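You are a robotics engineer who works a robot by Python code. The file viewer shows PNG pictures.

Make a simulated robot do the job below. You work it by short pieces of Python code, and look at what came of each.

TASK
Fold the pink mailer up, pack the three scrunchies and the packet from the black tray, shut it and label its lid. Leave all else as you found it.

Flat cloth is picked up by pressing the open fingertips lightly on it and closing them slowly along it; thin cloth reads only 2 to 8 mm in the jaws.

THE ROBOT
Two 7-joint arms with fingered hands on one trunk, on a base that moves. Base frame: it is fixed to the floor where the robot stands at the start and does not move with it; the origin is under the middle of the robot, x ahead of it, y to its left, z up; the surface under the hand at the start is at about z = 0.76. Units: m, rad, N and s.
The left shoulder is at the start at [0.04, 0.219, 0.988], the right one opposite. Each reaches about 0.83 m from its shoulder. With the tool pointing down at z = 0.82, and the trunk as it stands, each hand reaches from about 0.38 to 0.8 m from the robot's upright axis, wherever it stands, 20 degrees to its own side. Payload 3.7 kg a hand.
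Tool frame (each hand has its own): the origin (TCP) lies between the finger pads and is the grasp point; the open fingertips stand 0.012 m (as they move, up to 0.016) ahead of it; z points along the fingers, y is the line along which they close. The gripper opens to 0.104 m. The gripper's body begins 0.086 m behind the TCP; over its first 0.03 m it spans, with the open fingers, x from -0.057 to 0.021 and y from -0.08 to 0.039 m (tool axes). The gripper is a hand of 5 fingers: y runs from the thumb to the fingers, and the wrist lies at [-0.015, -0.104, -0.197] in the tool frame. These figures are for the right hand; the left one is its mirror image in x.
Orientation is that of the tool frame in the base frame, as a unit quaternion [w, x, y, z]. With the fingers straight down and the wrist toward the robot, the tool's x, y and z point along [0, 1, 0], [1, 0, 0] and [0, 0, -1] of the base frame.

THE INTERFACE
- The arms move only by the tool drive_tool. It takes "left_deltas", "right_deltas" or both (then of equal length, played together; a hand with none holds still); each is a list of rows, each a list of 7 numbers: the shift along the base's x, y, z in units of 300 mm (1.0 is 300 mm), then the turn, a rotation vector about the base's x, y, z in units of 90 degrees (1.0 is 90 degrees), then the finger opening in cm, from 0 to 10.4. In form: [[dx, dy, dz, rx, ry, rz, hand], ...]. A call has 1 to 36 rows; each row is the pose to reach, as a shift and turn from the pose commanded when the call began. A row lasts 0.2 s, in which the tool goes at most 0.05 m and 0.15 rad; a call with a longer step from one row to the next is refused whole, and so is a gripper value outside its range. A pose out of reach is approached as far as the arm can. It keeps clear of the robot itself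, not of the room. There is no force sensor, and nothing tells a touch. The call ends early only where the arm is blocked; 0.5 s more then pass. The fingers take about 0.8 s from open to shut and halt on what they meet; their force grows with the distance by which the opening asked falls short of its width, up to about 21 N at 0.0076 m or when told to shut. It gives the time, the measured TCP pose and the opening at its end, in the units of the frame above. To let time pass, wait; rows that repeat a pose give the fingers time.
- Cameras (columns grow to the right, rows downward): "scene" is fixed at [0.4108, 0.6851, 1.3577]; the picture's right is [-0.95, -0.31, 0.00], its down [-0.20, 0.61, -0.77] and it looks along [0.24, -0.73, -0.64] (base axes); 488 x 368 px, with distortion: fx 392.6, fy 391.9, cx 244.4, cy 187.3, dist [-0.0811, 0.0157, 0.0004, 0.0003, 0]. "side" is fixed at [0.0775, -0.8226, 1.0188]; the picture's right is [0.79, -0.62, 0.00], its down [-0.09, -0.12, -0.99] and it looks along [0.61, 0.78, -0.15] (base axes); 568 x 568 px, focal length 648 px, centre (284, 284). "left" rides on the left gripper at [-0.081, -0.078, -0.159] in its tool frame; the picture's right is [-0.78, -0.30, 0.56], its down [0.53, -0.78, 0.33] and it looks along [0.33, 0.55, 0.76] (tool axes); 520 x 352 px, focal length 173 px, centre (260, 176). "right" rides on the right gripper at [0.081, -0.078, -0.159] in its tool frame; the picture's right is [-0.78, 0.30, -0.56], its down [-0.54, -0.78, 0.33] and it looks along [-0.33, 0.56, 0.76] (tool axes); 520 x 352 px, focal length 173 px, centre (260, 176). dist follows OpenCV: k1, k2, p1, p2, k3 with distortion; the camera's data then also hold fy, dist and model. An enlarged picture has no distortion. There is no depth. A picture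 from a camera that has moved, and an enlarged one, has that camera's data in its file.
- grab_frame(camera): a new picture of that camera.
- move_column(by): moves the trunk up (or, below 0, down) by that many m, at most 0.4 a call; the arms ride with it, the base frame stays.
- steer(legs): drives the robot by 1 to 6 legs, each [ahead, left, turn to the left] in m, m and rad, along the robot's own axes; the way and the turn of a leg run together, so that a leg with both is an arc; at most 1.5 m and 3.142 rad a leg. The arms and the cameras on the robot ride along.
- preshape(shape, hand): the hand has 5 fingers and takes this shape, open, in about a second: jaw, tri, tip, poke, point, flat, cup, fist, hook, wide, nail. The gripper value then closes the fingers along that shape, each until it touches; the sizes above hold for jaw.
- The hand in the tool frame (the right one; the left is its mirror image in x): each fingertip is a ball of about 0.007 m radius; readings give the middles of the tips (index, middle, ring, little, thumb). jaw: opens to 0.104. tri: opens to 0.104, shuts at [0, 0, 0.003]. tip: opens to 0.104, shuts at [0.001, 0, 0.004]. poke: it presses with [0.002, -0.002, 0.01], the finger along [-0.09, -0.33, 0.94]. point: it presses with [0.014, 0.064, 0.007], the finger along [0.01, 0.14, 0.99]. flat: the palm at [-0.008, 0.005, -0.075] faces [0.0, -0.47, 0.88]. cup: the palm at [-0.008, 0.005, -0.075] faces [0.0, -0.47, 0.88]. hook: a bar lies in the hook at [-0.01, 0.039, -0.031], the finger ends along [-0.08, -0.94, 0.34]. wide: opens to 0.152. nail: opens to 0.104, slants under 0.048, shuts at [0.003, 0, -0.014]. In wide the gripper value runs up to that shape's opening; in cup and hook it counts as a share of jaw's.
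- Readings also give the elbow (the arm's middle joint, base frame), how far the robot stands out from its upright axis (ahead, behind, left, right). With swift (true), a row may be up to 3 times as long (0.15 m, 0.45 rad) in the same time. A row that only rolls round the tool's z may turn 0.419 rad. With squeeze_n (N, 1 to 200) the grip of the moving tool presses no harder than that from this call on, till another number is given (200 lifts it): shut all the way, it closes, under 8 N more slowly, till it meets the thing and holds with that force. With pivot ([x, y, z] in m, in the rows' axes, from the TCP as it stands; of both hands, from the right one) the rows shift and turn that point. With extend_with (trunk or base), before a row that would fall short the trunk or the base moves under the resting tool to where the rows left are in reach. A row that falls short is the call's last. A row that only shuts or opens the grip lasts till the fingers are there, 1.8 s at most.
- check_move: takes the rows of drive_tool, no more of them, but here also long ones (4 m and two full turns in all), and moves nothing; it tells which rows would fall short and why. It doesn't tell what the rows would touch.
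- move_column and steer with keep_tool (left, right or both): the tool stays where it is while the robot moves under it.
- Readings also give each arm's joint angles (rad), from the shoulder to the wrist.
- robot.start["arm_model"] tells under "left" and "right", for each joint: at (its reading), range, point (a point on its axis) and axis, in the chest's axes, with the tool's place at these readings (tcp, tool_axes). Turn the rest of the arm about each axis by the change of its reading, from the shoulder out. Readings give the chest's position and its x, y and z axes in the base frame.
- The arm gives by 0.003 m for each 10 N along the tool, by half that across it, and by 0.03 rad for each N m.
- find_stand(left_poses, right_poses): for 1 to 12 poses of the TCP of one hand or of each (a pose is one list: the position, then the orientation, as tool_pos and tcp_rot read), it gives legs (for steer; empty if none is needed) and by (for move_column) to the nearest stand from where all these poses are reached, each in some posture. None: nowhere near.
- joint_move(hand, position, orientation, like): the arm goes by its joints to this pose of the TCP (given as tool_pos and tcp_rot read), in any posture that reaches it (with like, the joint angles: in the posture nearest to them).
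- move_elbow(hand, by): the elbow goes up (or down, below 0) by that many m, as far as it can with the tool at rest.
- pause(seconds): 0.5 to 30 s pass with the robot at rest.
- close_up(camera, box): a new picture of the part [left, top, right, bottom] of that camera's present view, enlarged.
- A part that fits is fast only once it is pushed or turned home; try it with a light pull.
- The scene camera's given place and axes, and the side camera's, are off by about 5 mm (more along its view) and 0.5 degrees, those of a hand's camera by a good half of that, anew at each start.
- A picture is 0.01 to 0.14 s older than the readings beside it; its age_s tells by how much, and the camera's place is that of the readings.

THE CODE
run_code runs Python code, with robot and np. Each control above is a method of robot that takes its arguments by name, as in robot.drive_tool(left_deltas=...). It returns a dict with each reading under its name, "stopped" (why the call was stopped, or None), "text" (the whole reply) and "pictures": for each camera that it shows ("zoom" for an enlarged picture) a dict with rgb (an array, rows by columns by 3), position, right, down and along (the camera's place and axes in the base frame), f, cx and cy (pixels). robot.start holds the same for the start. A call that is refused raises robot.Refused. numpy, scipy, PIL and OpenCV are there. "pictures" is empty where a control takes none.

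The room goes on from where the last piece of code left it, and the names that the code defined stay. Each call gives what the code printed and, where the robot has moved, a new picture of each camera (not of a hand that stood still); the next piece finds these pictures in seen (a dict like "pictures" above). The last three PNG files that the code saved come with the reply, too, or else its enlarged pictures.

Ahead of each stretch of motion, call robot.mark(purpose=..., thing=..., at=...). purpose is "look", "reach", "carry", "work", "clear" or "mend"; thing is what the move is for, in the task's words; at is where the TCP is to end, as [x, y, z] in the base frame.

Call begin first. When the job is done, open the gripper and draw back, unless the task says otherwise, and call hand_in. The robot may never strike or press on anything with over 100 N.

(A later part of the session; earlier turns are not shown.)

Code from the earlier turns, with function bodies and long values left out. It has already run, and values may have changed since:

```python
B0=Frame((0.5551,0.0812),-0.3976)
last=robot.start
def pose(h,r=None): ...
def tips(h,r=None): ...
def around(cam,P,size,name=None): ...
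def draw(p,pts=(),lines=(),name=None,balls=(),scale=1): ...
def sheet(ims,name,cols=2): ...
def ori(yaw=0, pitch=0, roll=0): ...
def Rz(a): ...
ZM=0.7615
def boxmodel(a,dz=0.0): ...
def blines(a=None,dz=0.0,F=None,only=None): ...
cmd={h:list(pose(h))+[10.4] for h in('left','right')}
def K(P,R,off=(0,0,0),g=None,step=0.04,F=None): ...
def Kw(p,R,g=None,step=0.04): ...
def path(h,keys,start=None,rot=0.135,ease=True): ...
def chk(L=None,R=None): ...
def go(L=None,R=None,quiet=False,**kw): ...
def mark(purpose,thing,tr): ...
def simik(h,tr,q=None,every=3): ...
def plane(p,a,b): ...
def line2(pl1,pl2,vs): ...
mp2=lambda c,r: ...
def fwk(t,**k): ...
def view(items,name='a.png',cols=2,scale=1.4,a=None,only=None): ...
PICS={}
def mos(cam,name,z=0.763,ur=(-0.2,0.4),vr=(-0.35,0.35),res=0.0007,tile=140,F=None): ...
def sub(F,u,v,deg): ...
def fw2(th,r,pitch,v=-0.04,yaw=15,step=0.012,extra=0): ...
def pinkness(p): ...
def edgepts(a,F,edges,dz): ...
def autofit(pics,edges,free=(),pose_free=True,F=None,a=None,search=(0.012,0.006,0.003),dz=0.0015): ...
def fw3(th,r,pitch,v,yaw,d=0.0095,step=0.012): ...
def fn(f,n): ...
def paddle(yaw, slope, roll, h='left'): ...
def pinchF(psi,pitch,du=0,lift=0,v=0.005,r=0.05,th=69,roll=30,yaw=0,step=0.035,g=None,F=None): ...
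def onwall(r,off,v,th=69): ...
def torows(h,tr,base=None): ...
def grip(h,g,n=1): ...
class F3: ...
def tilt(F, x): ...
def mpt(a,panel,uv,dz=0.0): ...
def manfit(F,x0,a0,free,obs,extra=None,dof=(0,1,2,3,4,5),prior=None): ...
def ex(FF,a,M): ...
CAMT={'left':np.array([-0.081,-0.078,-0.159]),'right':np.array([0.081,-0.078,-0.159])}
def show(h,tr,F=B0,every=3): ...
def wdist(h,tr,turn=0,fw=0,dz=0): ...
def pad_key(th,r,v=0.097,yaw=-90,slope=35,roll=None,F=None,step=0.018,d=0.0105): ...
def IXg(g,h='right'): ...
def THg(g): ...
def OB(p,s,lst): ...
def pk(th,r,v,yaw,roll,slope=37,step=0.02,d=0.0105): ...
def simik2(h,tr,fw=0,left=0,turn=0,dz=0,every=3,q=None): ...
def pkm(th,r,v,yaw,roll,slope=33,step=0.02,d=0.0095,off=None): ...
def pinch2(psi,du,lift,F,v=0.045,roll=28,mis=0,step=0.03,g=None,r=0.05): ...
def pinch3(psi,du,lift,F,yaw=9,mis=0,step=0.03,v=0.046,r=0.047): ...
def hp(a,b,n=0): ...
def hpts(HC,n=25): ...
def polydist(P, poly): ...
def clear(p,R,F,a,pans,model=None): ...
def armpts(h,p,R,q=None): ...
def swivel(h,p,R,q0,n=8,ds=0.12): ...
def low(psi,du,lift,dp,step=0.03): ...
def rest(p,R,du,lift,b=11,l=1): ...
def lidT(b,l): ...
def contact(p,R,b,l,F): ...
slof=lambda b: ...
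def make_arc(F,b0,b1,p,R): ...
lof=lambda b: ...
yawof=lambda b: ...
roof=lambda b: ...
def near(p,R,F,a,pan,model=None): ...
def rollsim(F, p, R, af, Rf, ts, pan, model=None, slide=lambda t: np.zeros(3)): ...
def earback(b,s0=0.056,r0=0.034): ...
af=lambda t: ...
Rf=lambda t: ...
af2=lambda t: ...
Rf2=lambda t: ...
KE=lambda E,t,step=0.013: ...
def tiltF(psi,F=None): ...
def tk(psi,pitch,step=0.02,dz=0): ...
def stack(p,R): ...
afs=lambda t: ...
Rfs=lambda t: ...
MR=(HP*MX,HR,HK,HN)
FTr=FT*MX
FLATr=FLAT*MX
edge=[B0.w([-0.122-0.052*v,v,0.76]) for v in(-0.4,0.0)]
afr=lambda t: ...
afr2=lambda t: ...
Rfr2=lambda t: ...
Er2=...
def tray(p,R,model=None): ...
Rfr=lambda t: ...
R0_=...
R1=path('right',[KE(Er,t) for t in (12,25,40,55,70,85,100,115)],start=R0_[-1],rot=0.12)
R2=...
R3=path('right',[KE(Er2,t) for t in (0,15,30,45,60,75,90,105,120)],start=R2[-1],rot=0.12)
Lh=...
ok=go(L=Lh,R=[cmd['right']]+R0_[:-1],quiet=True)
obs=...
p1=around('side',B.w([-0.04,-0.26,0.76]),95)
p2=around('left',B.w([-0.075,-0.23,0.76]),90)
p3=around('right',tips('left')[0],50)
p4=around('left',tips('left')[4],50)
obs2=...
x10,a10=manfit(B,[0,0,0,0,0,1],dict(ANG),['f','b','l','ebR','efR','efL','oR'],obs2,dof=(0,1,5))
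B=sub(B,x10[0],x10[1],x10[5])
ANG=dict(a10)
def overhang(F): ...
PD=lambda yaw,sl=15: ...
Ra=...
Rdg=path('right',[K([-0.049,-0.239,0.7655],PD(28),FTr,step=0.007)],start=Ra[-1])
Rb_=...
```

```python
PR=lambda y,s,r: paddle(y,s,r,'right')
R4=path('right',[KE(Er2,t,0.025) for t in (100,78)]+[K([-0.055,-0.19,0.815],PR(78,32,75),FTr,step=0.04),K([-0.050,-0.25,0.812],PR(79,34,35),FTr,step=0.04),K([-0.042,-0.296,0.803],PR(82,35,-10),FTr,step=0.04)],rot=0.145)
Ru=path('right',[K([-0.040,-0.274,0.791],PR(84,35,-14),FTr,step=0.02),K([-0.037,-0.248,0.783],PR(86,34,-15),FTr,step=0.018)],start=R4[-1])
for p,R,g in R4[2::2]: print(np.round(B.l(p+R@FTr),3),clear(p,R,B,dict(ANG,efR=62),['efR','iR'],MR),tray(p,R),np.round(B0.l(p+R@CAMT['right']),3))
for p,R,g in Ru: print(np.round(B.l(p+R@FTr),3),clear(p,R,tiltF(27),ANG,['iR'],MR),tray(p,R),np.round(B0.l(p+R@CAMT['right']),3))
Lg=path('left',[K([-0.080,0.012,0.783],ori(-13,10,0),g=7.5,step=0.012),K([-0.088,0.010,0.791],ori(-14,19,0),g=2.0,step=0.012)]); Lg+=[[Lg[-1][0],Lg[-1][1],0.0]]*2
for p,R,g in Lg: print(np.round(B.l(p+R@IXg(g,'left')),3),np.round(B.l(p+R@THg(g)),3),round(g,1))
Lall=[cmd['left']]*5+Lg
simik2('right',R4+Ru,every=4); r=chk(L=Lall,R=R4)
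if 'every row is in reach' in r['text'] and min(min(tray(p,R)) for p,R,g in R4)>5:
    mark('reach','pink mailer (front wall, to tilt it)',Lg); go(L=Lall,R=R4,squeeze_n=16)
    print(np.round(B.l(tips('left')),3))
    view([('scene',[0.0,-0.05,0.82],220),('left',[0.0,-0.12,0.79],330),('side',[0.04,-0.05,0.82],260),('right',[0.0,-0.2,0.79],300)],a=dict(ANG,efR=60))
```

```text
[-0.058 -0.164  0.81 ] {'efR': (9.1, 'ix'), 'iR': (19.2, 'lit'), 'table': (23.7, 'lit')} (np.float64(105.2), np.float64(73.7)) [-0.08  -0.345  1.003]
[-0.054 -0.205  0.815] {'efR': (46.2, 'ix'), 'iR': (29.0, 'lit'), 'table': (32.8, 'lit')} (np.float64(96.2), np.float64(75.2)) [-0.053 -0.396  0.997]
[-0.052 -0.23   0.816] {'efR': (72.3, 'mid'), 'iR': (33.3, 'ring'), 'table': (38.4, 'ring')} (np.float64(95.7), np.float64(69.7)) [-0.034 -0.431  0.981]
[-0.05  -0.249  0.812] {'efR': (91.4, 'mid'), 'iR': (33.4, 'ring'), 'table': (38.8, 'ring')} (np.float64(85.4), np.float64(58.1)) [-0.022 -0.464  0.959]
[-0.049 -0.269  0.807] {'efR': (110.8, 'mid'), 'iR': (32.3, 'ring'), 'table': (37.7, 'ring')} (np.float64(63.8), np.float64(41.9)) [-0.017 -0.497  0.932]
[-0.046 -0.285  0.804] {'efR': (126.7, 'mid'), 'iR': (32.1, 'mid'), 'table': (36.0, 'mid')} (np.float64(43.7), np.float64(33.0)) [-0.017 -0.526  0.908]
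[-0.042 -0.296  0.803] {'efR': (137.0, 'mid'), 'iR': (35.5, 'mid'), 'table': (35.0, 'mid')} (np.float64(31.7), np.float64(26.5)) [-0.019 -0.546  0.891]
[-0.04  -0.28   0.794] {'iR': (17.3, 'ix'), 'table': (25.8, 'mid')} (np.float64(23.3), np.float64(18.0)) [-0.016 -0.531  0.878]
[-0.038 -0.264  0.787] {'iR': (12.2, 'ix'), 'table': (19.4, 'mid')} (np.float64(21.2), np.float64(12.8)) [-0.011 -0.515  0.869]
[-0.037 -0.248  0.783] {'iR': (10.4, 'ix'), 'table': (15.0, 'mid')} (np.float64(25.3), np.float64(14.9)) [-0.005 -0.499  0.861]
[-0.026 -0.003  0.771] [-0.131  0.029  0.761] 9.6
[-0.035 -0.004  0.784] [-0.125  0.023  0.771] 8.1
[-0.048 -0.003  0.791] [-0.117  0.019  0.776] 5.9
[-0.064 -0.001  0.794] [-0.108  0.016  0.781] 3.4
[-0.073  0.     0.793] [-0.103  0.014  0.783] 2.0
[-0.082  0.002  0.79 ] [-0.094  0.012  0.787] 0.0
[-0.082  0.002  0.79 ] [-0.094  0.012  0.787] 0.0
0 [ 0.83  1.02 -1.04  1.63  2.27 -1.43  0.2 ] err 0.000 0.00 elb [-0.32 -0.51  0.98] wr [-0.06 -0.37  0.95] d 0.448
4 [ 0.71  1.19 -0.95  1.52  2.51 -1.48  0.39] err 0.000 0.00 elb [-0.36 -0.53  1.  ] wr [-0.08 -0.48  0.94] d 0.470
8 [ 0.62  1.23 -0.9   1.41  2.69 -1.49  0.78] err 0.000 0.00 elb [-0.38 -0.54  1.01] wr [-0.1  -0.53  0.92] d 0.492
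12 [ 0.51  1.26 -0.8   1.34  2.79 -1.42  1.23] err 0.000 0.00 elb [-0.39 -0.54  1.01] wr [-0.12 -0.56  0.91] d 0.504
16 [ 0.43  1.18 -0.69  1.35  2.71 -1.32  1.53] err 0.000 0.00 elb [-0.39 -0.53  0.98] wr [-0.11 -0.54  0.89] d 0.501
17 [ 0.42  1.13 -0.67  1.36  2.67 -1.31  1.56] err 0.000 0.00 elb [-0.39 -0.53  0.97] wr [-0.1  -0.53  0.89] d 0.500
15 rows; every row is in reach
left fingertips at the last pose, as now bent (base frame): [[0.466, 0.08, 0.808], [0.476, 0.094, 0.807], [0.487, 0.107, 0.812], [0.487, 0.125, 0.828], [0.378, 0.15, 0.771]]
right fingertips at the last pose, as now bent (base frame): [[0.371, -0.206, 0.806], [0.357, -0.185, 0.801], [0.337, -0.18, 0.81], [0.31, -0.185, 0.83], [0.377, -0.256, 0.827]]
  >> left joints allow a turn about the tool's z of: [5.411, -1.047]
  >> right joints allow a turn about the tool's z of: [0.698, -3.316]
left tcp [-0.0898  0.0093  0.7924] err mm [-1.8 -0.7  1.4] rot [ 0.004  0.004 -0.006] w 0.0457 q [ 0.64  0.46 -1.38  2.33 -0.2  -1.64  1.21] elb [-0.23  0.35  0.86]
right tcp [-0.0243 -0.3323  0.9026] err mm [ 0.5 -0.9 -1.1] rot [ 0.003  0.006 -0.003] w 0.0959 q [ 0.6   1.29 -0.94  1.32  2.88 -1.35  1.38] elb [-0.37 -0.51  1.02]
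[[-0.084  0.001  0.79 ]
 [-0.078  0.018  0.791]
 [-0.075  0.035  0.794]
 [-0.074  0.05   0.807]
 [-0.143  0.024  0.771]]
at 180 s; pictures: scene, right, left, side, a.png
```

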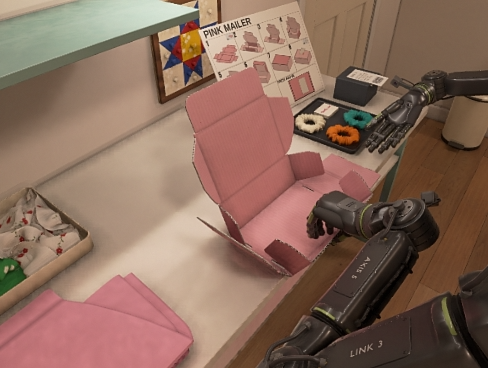

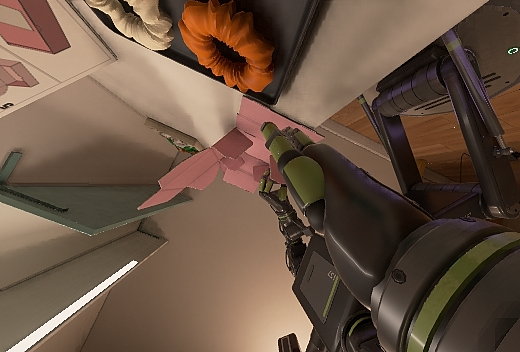

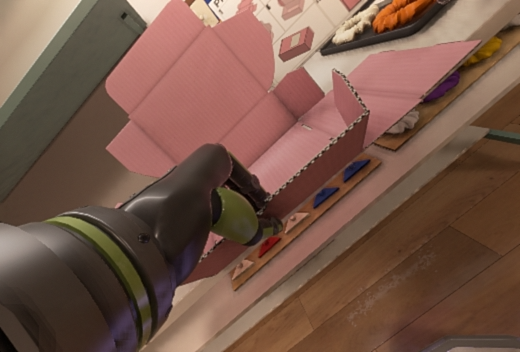

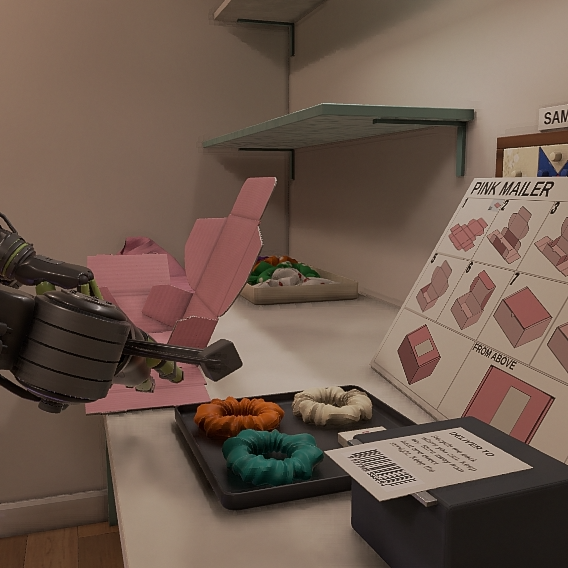

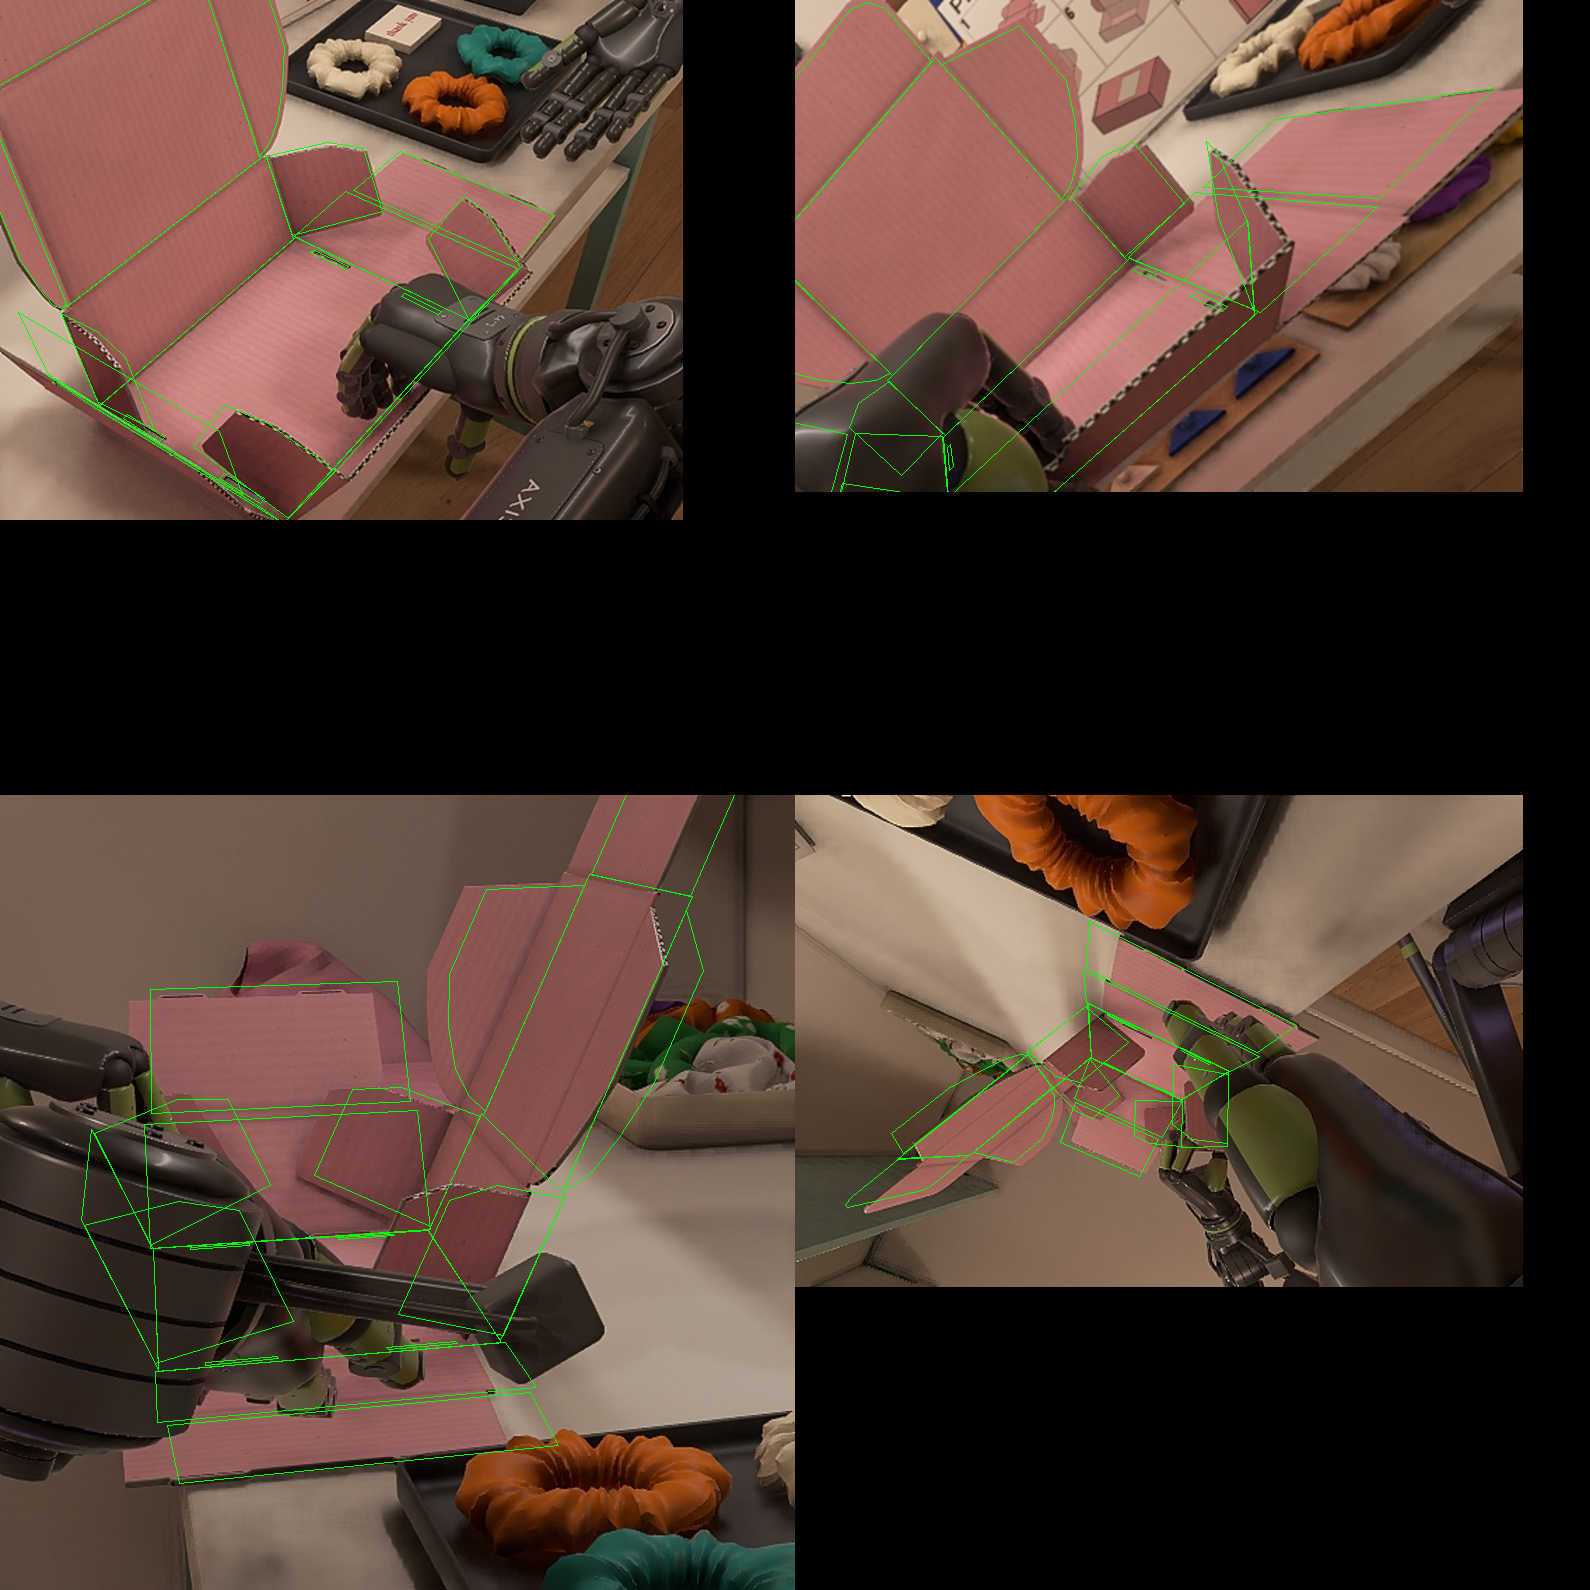

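```python
r=robot.grab_frame(camera='left'); print(r['text'][:900])
p1=around('left',tips('left')[4]*0.5+tips('left')[0]*0.5,170); p2=around('scene',B.w([-0.11,0.02,0.80]),70); p3=around('right',B.w([-0.11,0.02,0.80]),70)
sheet([draw(p,balls=[(t,0.007) for t in tips('left')],scale=1.3) for p in (p1,p2,p3)],'a.png',2)
```

```text
taken
at 180 s; pictures: a.png
```

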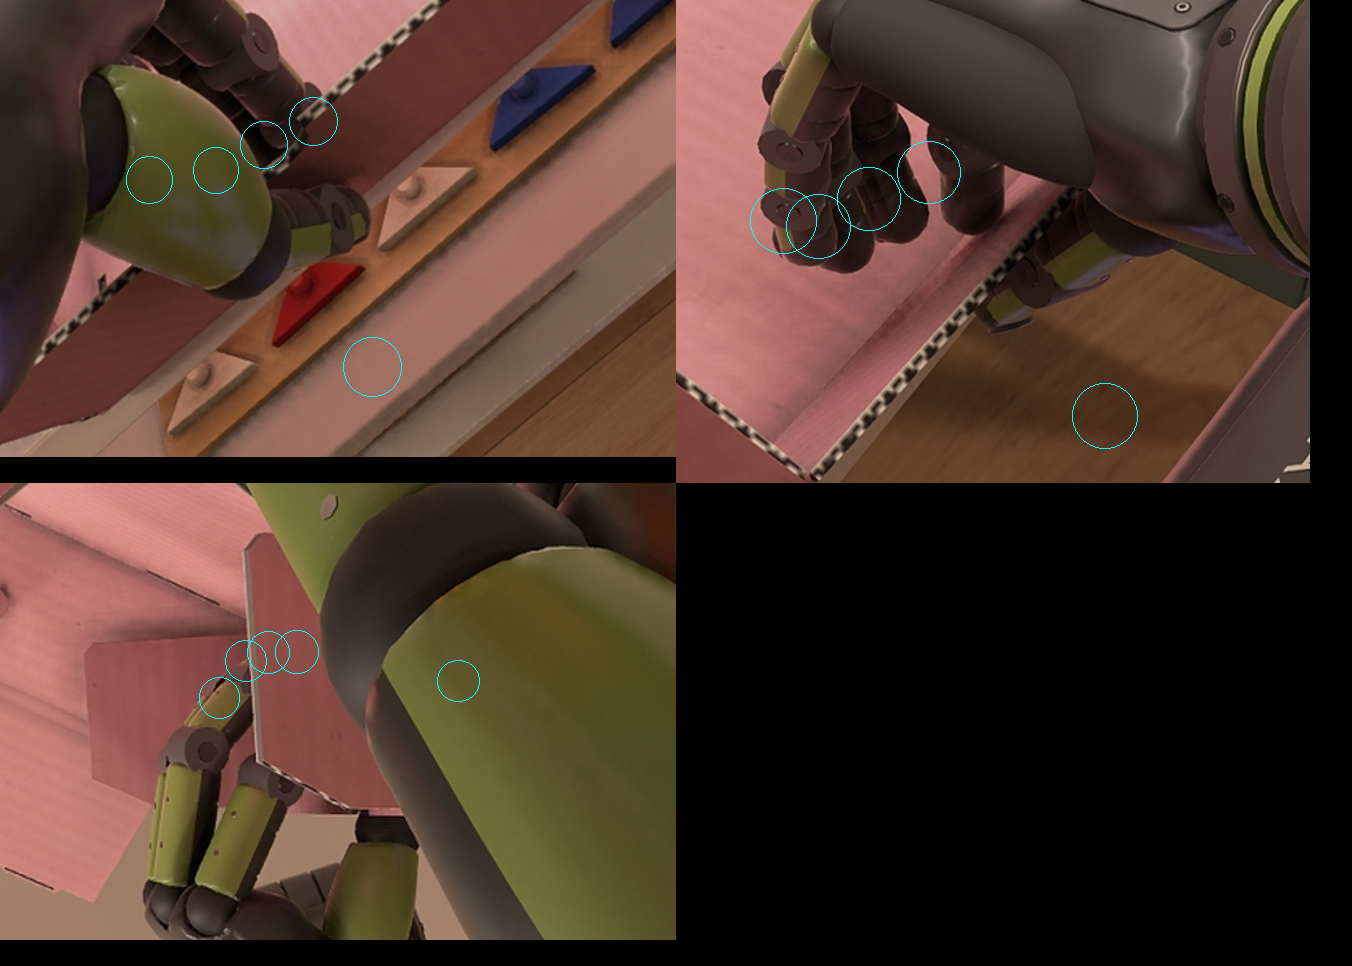

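```python
view([('scene',[0.0,-0.05,0.82],220),('left',[0.0,-0.12,0.79],330),('side',[0.04,-0.05,0.82],260),('right',[0.0,-0.2,0.79],300)],a=dict(ANG,efR=60),only=['iR','floor','b'])
```

```text
at 180 s; pictures: a.png
```

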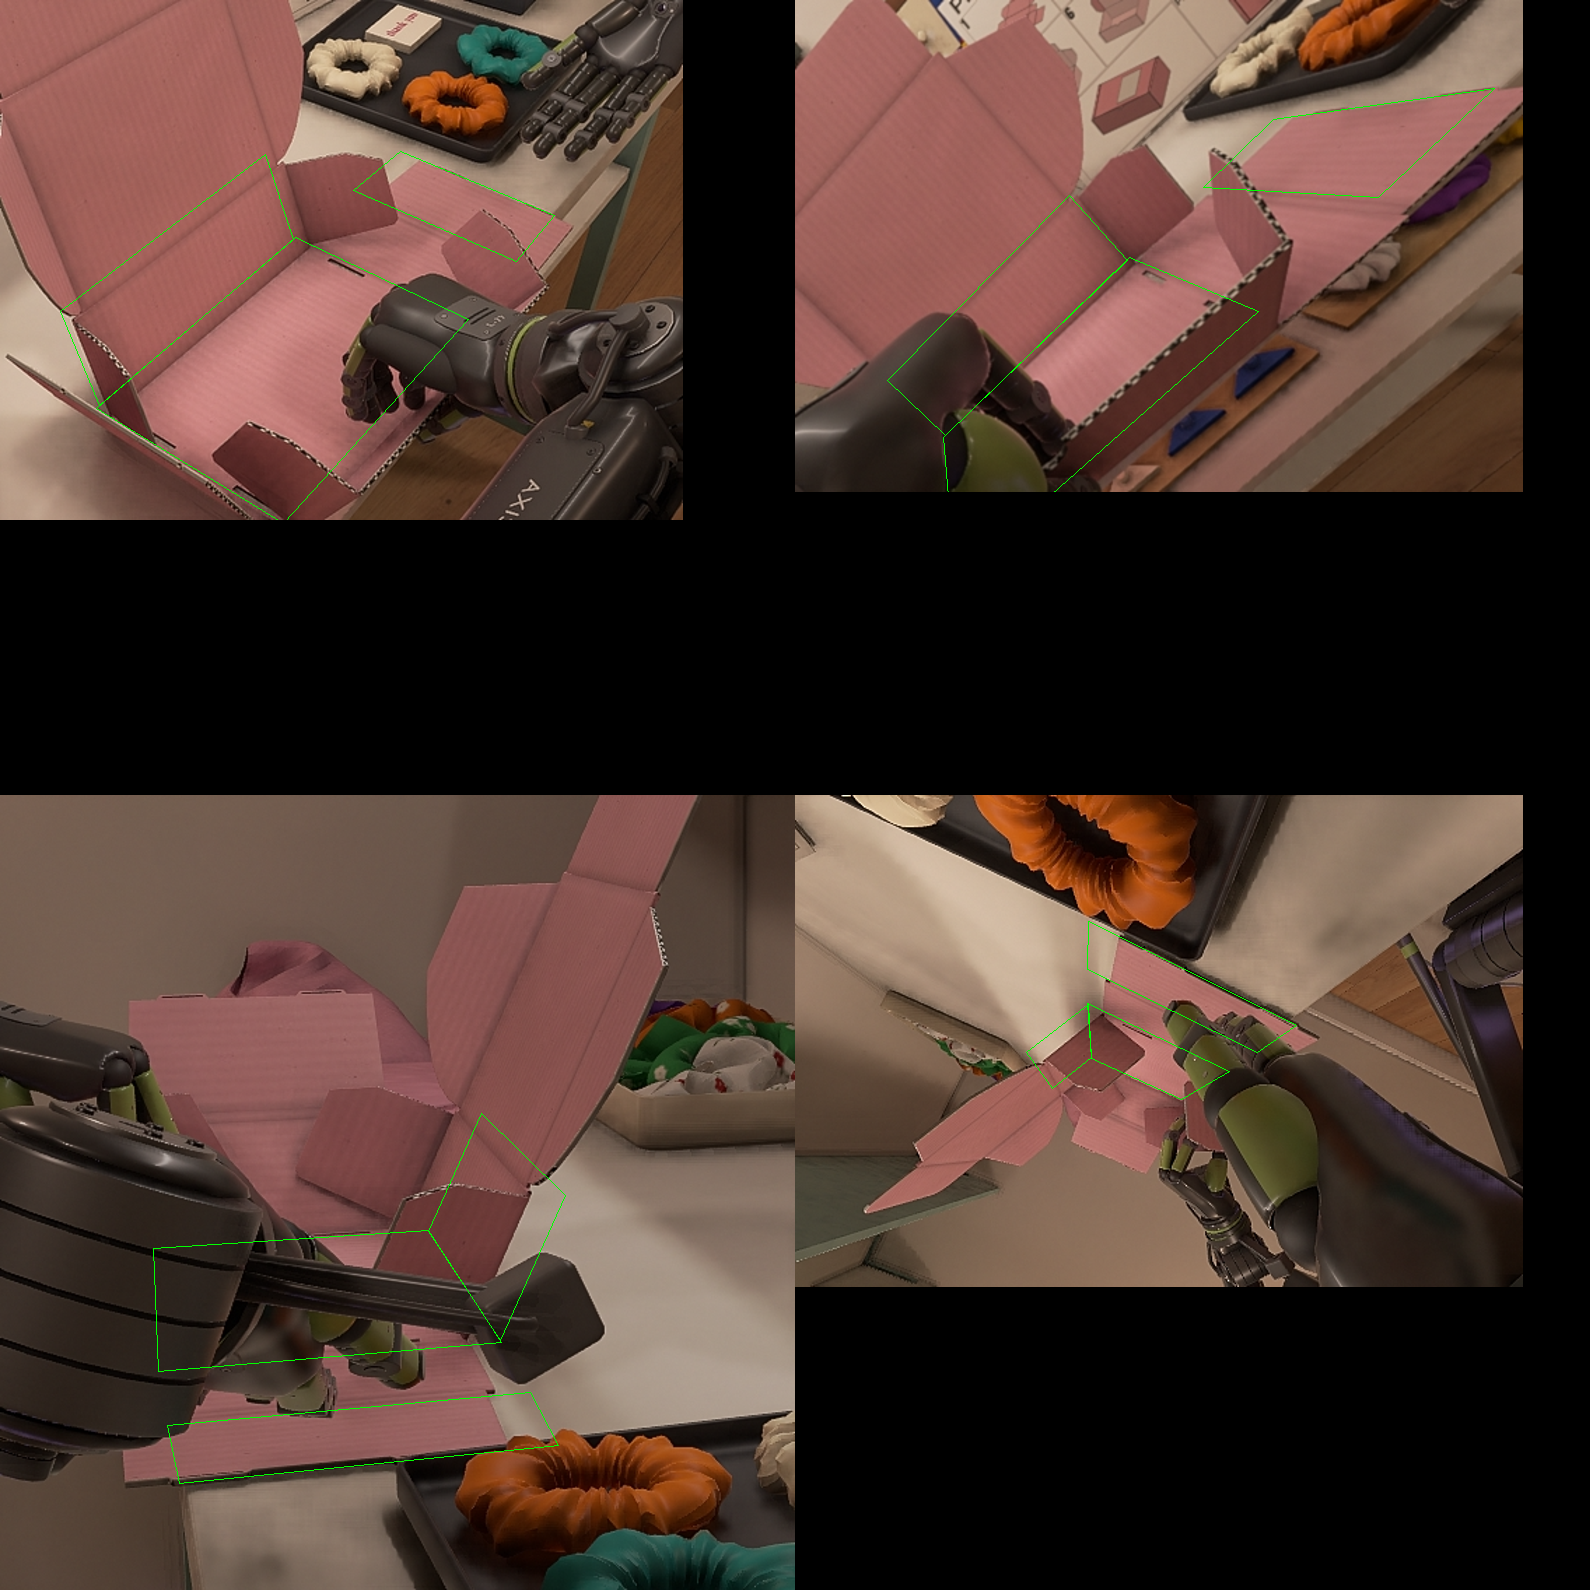

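```python
obs=OB(PICS[0],1.4,[((416,163),'iR',(0.0707,-0.2735)),((572,229),'iR',(-0.0707,-0.2735)),((383,158),'ebR',(0.1332,-0.1887)),((398,221),'ebR',(0.079,-0.1887)),((484,210),'efR',(-0.1332,-0.1887)),((442,248),'efR',(-0.079,-0.1887)),((346,268),'floor',(0.040,-0.1133)),((249,422),'efL',(-0.1332,0.1887)),((213,455),'efL',(-0.079,0.1887)),((7,355),'iL',(0.0707,0.2735))])+\
OB(PICS[2],1.4,[((125,689),'iR',(-0.0707,-0.2735)),((494,597),'oR',(0.0776,-0.195)),((129,207),'iL',(-0.0707,0.2735)),((373,199),'iL',(0.0707,0.2735)),((464,91),'dL',(0.269,0.1735)),((667,170),'dR',(0.269,-0.1735)),((297,385),'ebL',(0.079,0.1887)),((329,296),'ebL',(0.1332,0.1887))])+\
OB(PICS[1],1.4,[((495,245),'f',(-0.151,-0.1165)),((418,150),'efR',(-0.1332,-0.1887)),((352,146),'ebR',(0.1332,-0.1887))])
x11,a11=manfit(B,[-0.015,0,0,0,0,0],dict(ANG,efR=60),['f','b','l','ebR','efR','efL','ebL','oL','iL'],obs,dof=(0,1,5))
Bold=B; B=sub(B,x11[0],x11[1],x11[5]); print('in B0',B0.l(B.w([0,0,0])),np.degrees(B.th-B0.th),overhang(B)); ANG=dict(a11)
Pb=B.l(cmd['left'][0]); print('TCP in box',Pb,'right tip',B.l(tips('right')[1]))
sheet([draw(PICS[i],lines=blines(ANG),scale=1.4) for i in range(4)],'a.png',2)
```

```text
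x [-0.0146  0.0043  0.      0.      0.     -0.7227] {'f': 61.7, 'b': 66.8, 'l': -3.1, 'ebR': 50.3, 'efR': 66.2, 'efL': 82.9, 'ebL': 63.7, 'oL': 54.5, 'iL': 2.9} res mm [ 1.2 -1.4  0.3 -1.5 -0.   0.6  0.4  1.   0.4 -0.4 -0.3 -0.5 -0.8  2.   0.8 -0.1 -0.7  0.2  0.2  0.   1.  -0.2  0.6 -1.3  0.1  0.  -0.   0.2 -0.1
  1.3 -1.4  2.7 -0.8 -0.9  0.7  0.4 -1.4  0.7 -0.6 -0.7  0.6 -1.2]
in B0 [-0.0602 -0.0204  0.    ] 0.9571682126341371 [np.float64(0.0237), np.float64(0.0186), np.float64(0.0202), np.float64(0.0209)]
TCP in box [-0.0734  0.0048  0.791 ] right tip [-0.0217 -0.3003  0.8062]
at 180 s; pictures: a.png
```

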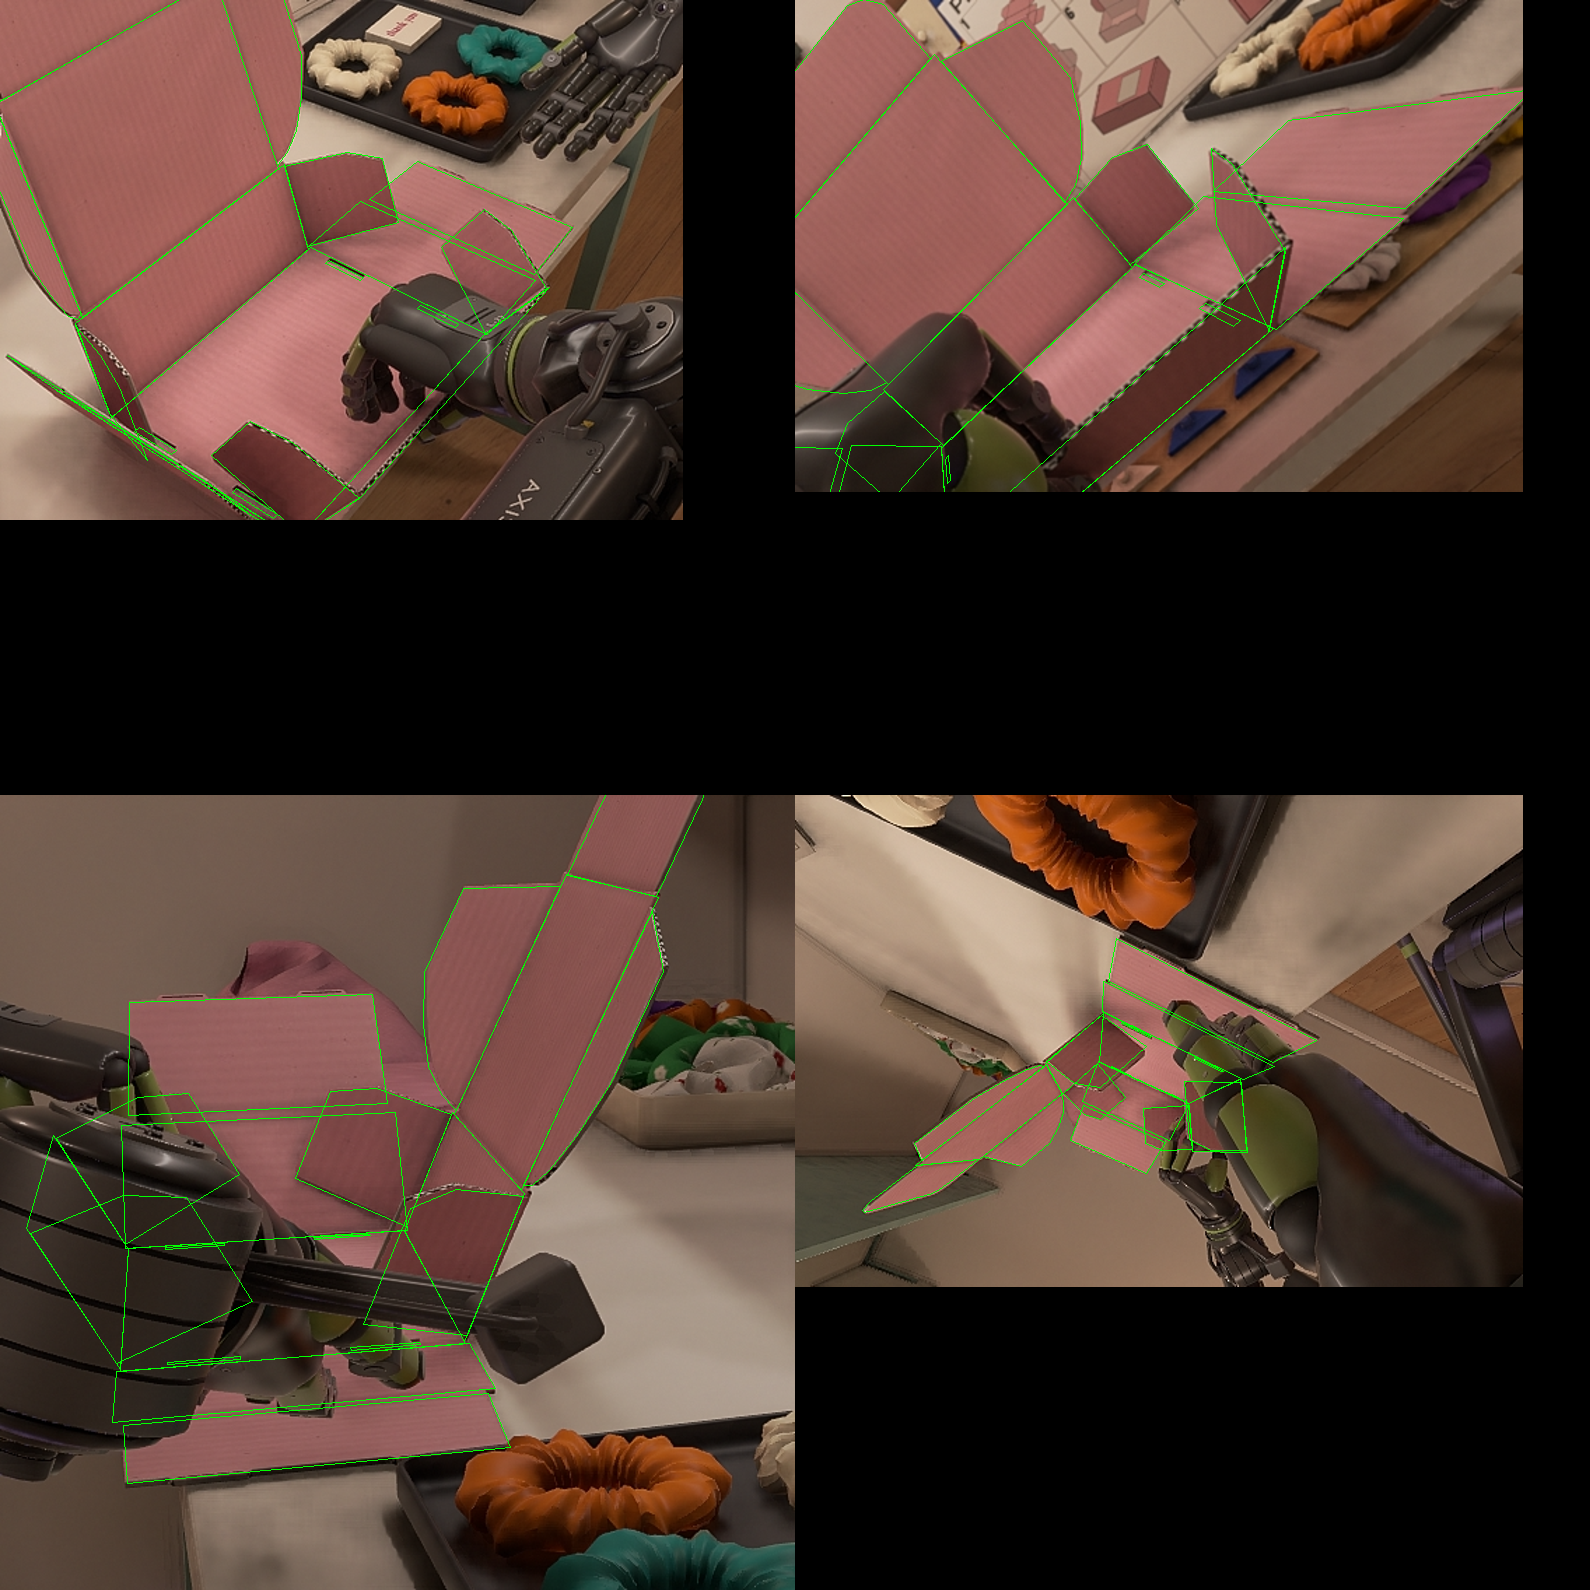

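```python
offp=np.array([0,-0.014,0.003]); Pb=B.l(cmd['left'][0]+cmd['left'][1]@offp); print(Pb)
Bs=sub(B,0.012,0,0)
def tkl(psi,pitch,F,step=0.022,dz=0): 
    R=F.R@ori(-13.3,pitch,0); return Kw(tiltF(psi,F).w(Pb)+[0,0,dz]-R@offp,R,step=step)
Lt=path('left',[tkl(12,10,sub(B,0.006,0,0)),tkl(27,-3,Bs)])
r=chk(L=Lt)
if 'every row is in reach' in r['text']:
    mark('work','pink mailer (tilt it to get under its right side flap)',Lt); go(L=Lt); B=Bs
    print(np.round(last['left_fingertips'],3))
    Ru=path('right',[K([-0.040,-0.274,0.791],PR(84,35,-14),FTr,step=0.02),K([-0.037,-0.250,0.783],PR(86,34,-15),FTr,step=0.018)])
    ps=[around(c,B.w(P),s) for c,P,s in [('scene',[0.0,-0.15,0.80],180),('left',[0.0,-0.2,0.80],300),('side',[0.04,-0.1,0.82],260),('right',[-0.03,-0.25,0.80],200)]]
    sheet([draw(p,lines=blines(ANG,F=tiltF(27),only=['floor','iR','oR','b','ebR']),balls=[(Ru[-1][0]+Ru[-1][1]@t,0.007) for t in FLATr],scale=1.4) for p in ps],'a.png',2)
```

```text
[-0.0854  0.0076  0.7836]
4 rows; every row is in reach
left fingertips at the last pose, as now bent (base frame): [[0.453, 0.1, 0.858], [0.465, 0.112, 0.856], [0.479, 0.124, 0.857], [0.489, 0.134, 0.87], [0.444, 0.113, 0.855]]
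  >> left joints allow a turn about the tool's z of: [4.014, -1.745]
left tcp [-0.0334  0.005   0.8584] err mm [-1.4  0.7  1.7] rot [-0.002  0.001  0.001] w 0.0019 q [ 0.88  0.29 -1.    2.13  0.5  -1.9   1.02] elb [-0.16  0.29  0.91]
right tcp [-0.0053 -0.3364  0.9024] err mm [ 0.6 -0.6 -1.3] rot [-0.002  0.004 -0.001] w 0.0959 q [ 0.6   1.29 -0.94  1.32  2.88 -1.35  1.38] elb [-0.34 -0.52  1.02]
[[-0.005 -0.009  0.   ]
 [ 0.01  -0.007  0.001]
 [ 0.028 -0.     0.002]
 [ 0.042  0.002 -0.012]
 [-0.001 -0.021  0.002]]
at 182 s; pictures: scene, left, side, a.png
```

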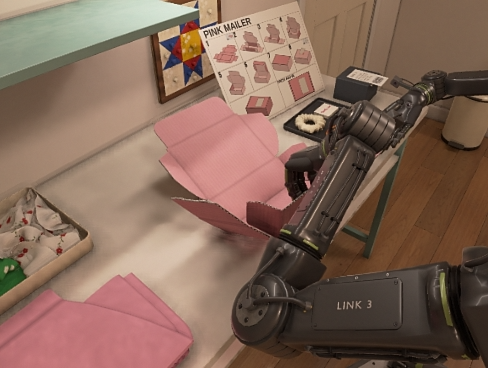

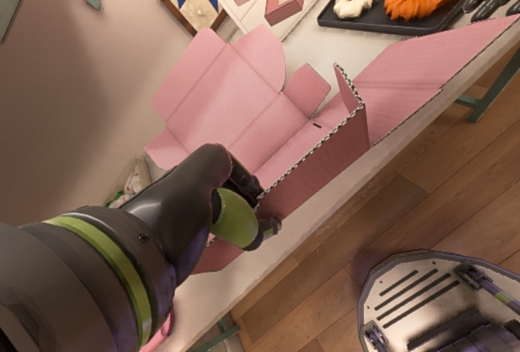

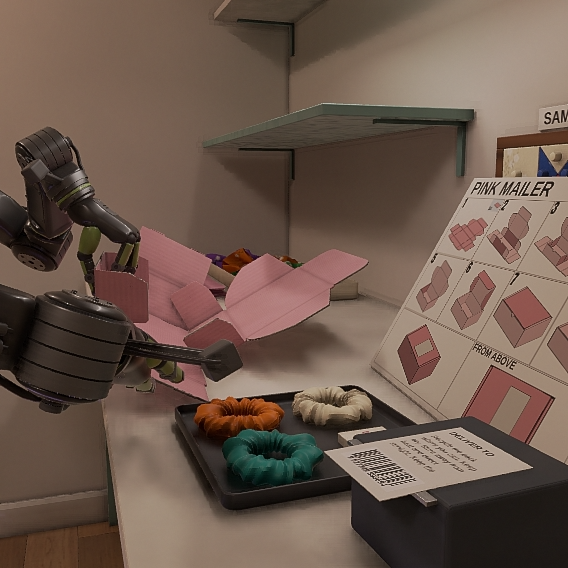

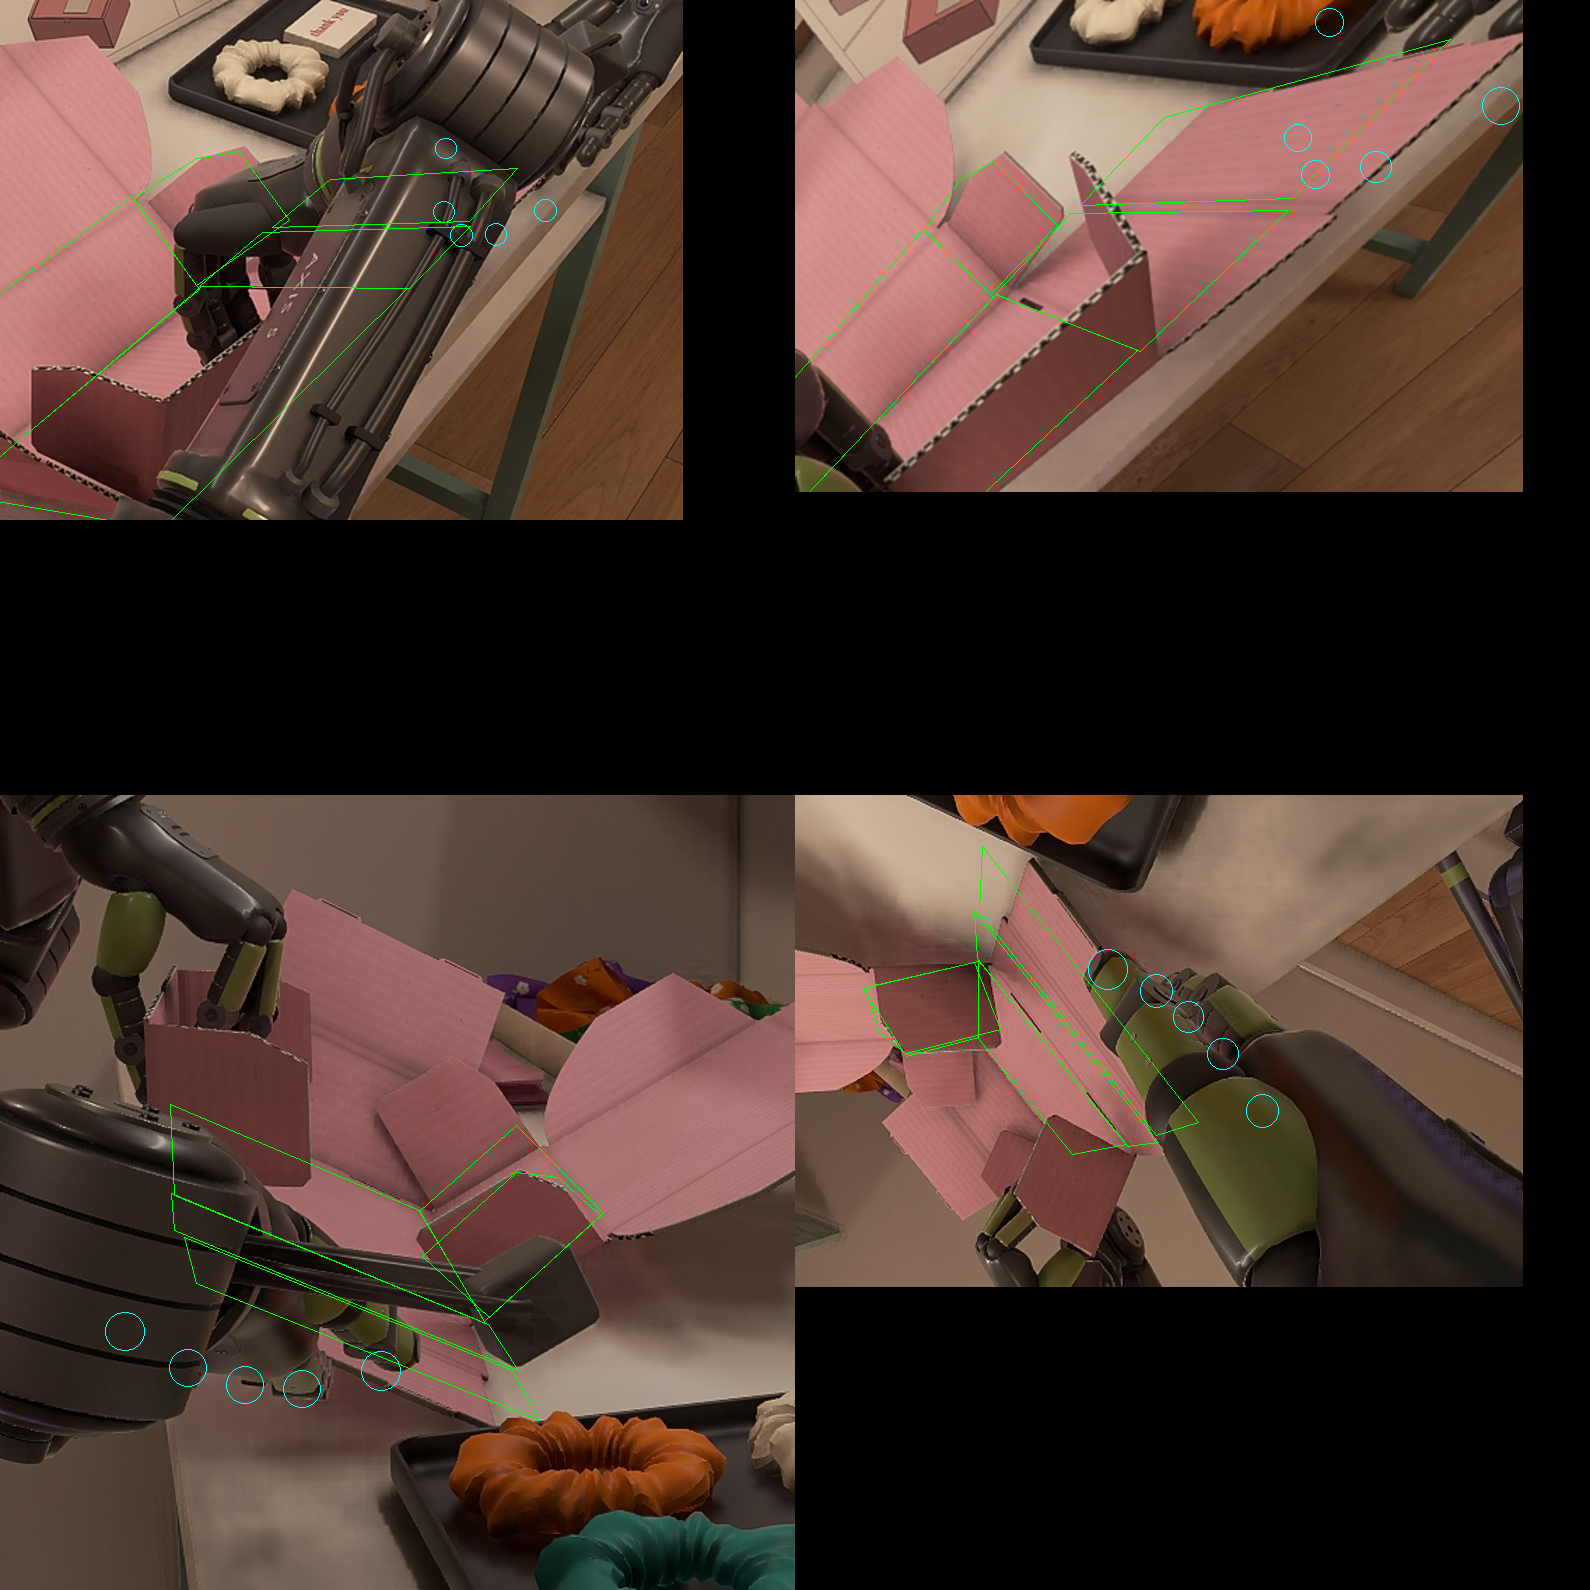

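```python
obs=OB(ps[1],1.4,[((408,108),'iR',(0.0707,-0.2735)),((542,216),'oR',(-0.0776,-0.195)),((348,256),'f',(-0.151,-0.1165)),((277,155),'efR',(-0.1332,-0.1887)),((211,152),'ebR',(0.1332,-0.1887)),((269,211),'ebR',(0.079,-0.1887)),((103,57),'dR',(0.269,-0.1735))])+\
OB(ps[2],1.4,[((496,631),'iR',(0.0707,-0.2735)),((489,584),'oR',(0.0776,-0.195)),((293,95),'iL',(-0.0707,0.2735)),((503,196),'iL',(0.0707,0.2735)),((673,179),'dL',(0.269,0.1735)),((306,268),'efR',(-0.1332,-0.1887)),((307,390),'efR',(-0.079,-0.1887))])+\
OB(ps[3],1.4,[((237,63),'iR',(0.0707,-0.2735))])+OB(ps[0],1.4,[((246,147),'ebR',(0.1332,-0.1887)),((32,368),'efL',(-0.1332,0.1887)),((165,400),'f',(-0.151,0.1165))])
x12,a12=manfit(B,[0.005,0,0.034,0,27,-4],dict(ANG),['f','b','l','ebR','efR','efL','oL','iL'],obs)
F12=tilt(B,x12); hb=F12.w([0.076,0,ZM]); Bq=sub(B,0,0,x12[5]); q=Bq.l(hb); Bq=sub(Bq,q[0]-0.076,q[1],0)
print('in B0',B0.l(Bq.w([0,0,0])),np.degrees(Bq.th-B0.th)); print(np.round(B0.l(F12.w(boxmodel(a12)['iR'][1])),3)); print('right tip',Bq.l(tips('right')[1]))
pL,RL=pose('left'); print('pinch in box',F12.R.T@(pL+RL@offp-F12.w([0,0,0])))
for u in(-0.034,-0.040):
  Ru=path('right',[K([u-0.002,-0.276,0.791],PR(86,35,-15),FTr,step=0.02,F=Bq),K([u,-0.250,0.783],PR(88,34,-16),FTr,step=0.018,F=Bq)])
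  for p,R,g in Ru: print(np.round(Bq.l(p+R@FTr),3),clear(p,R,F12,a12,['iR'],MR),tray(p,R))
print(chk(R=Ru)['text'][:0])
```

```text
x [ 0.0064 -0.0063  0.0361  0.0028 27.4513 -3.8088] {'f': 62.0, 'b': 56.3, 'l': -0.1, 'ebR': 54.3, 'efR': 68.1, 'efL': 79.2, 'oL': 55.1, 'iL': 0.3} res mm [ 1.1  0.7 -1.5  0.3 -0.5 -0.3 -1.2 -1.2 -1.9 -1.4  1.5  0.4 -1.5  0.6 -1.8  1.8 -1.  -0.4 -0.7 -0.3  1.6  1.2  0.4 -0.5 -1.   0.7  1.   1.6 -0.9
  1.   0.2 -1.5  0.4  0.3  2.1 -0.1]
in B0 [-0.0503 -0.026   0.    ] -2.8516702433297016
[[-0.116 -0.224  0.833]
 [-0.117 -0.296  0.832]
 [ 0.008 -0.303  0.767]
 [ 0.014 -0.231  0.765]
 [-0.116 -0.224  0.833]]
right tip [-0.0117 -0.2962  0.8058]
pinch in box [-0.0859  0.0102  0.7828]
[-0.031 -0.283  0.794] {'iR': (16.0, 'mid'), 'table': (26.2, 'mid')} (np.float64(37.3), np.float64(30.9))
[-0.038 -0.268  0.788] {'iR': (14.5, 'ix'), 'table': (19.7, 'mid')} (np.float64(42.3), np.float64(26.7))
[-0.034 -0.25   0.783] {'iR': (11.1, 'ix'), 'table': (15.0, 'mid')} (np.float64(41.7), np.float64(18.4))
[-0.026 -0.291  0.798] {'iR': (15.3, 'mid'), 'table': (30.4, 'mid')} (np.float64(36.4), np.float64(32.0))
[-0.041 -0.277  0.791] {'iR': (17.6, 'ix'), 'table': (23.4, 'mid')} (np.float64(45.5), np.float64(32.6))
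[-0.044 -0.261  0.786] {'iR': (16.4, 'ix'), 'table': (17.6, 'mid')} (np.float64(47.8), np.float64(27.6))
[-0.04  -0.25   0.783] {'iR': (13.7, 'ix'), 'table': (15.0, 'mid')} (np.float64(46.8), np.float64(21.9))
4 rows; every row is in reach
right fingertips at the last pose, as now bent (base frame): [[0.367, -0.153, 0.784], [0.357, -0.132, 0.786], [0.334, -0.127, 0.792], [0.308, -0.132, 0.814], [0.372, -0.204, 0.802]]
at 182 s; pictures: scene, side
```

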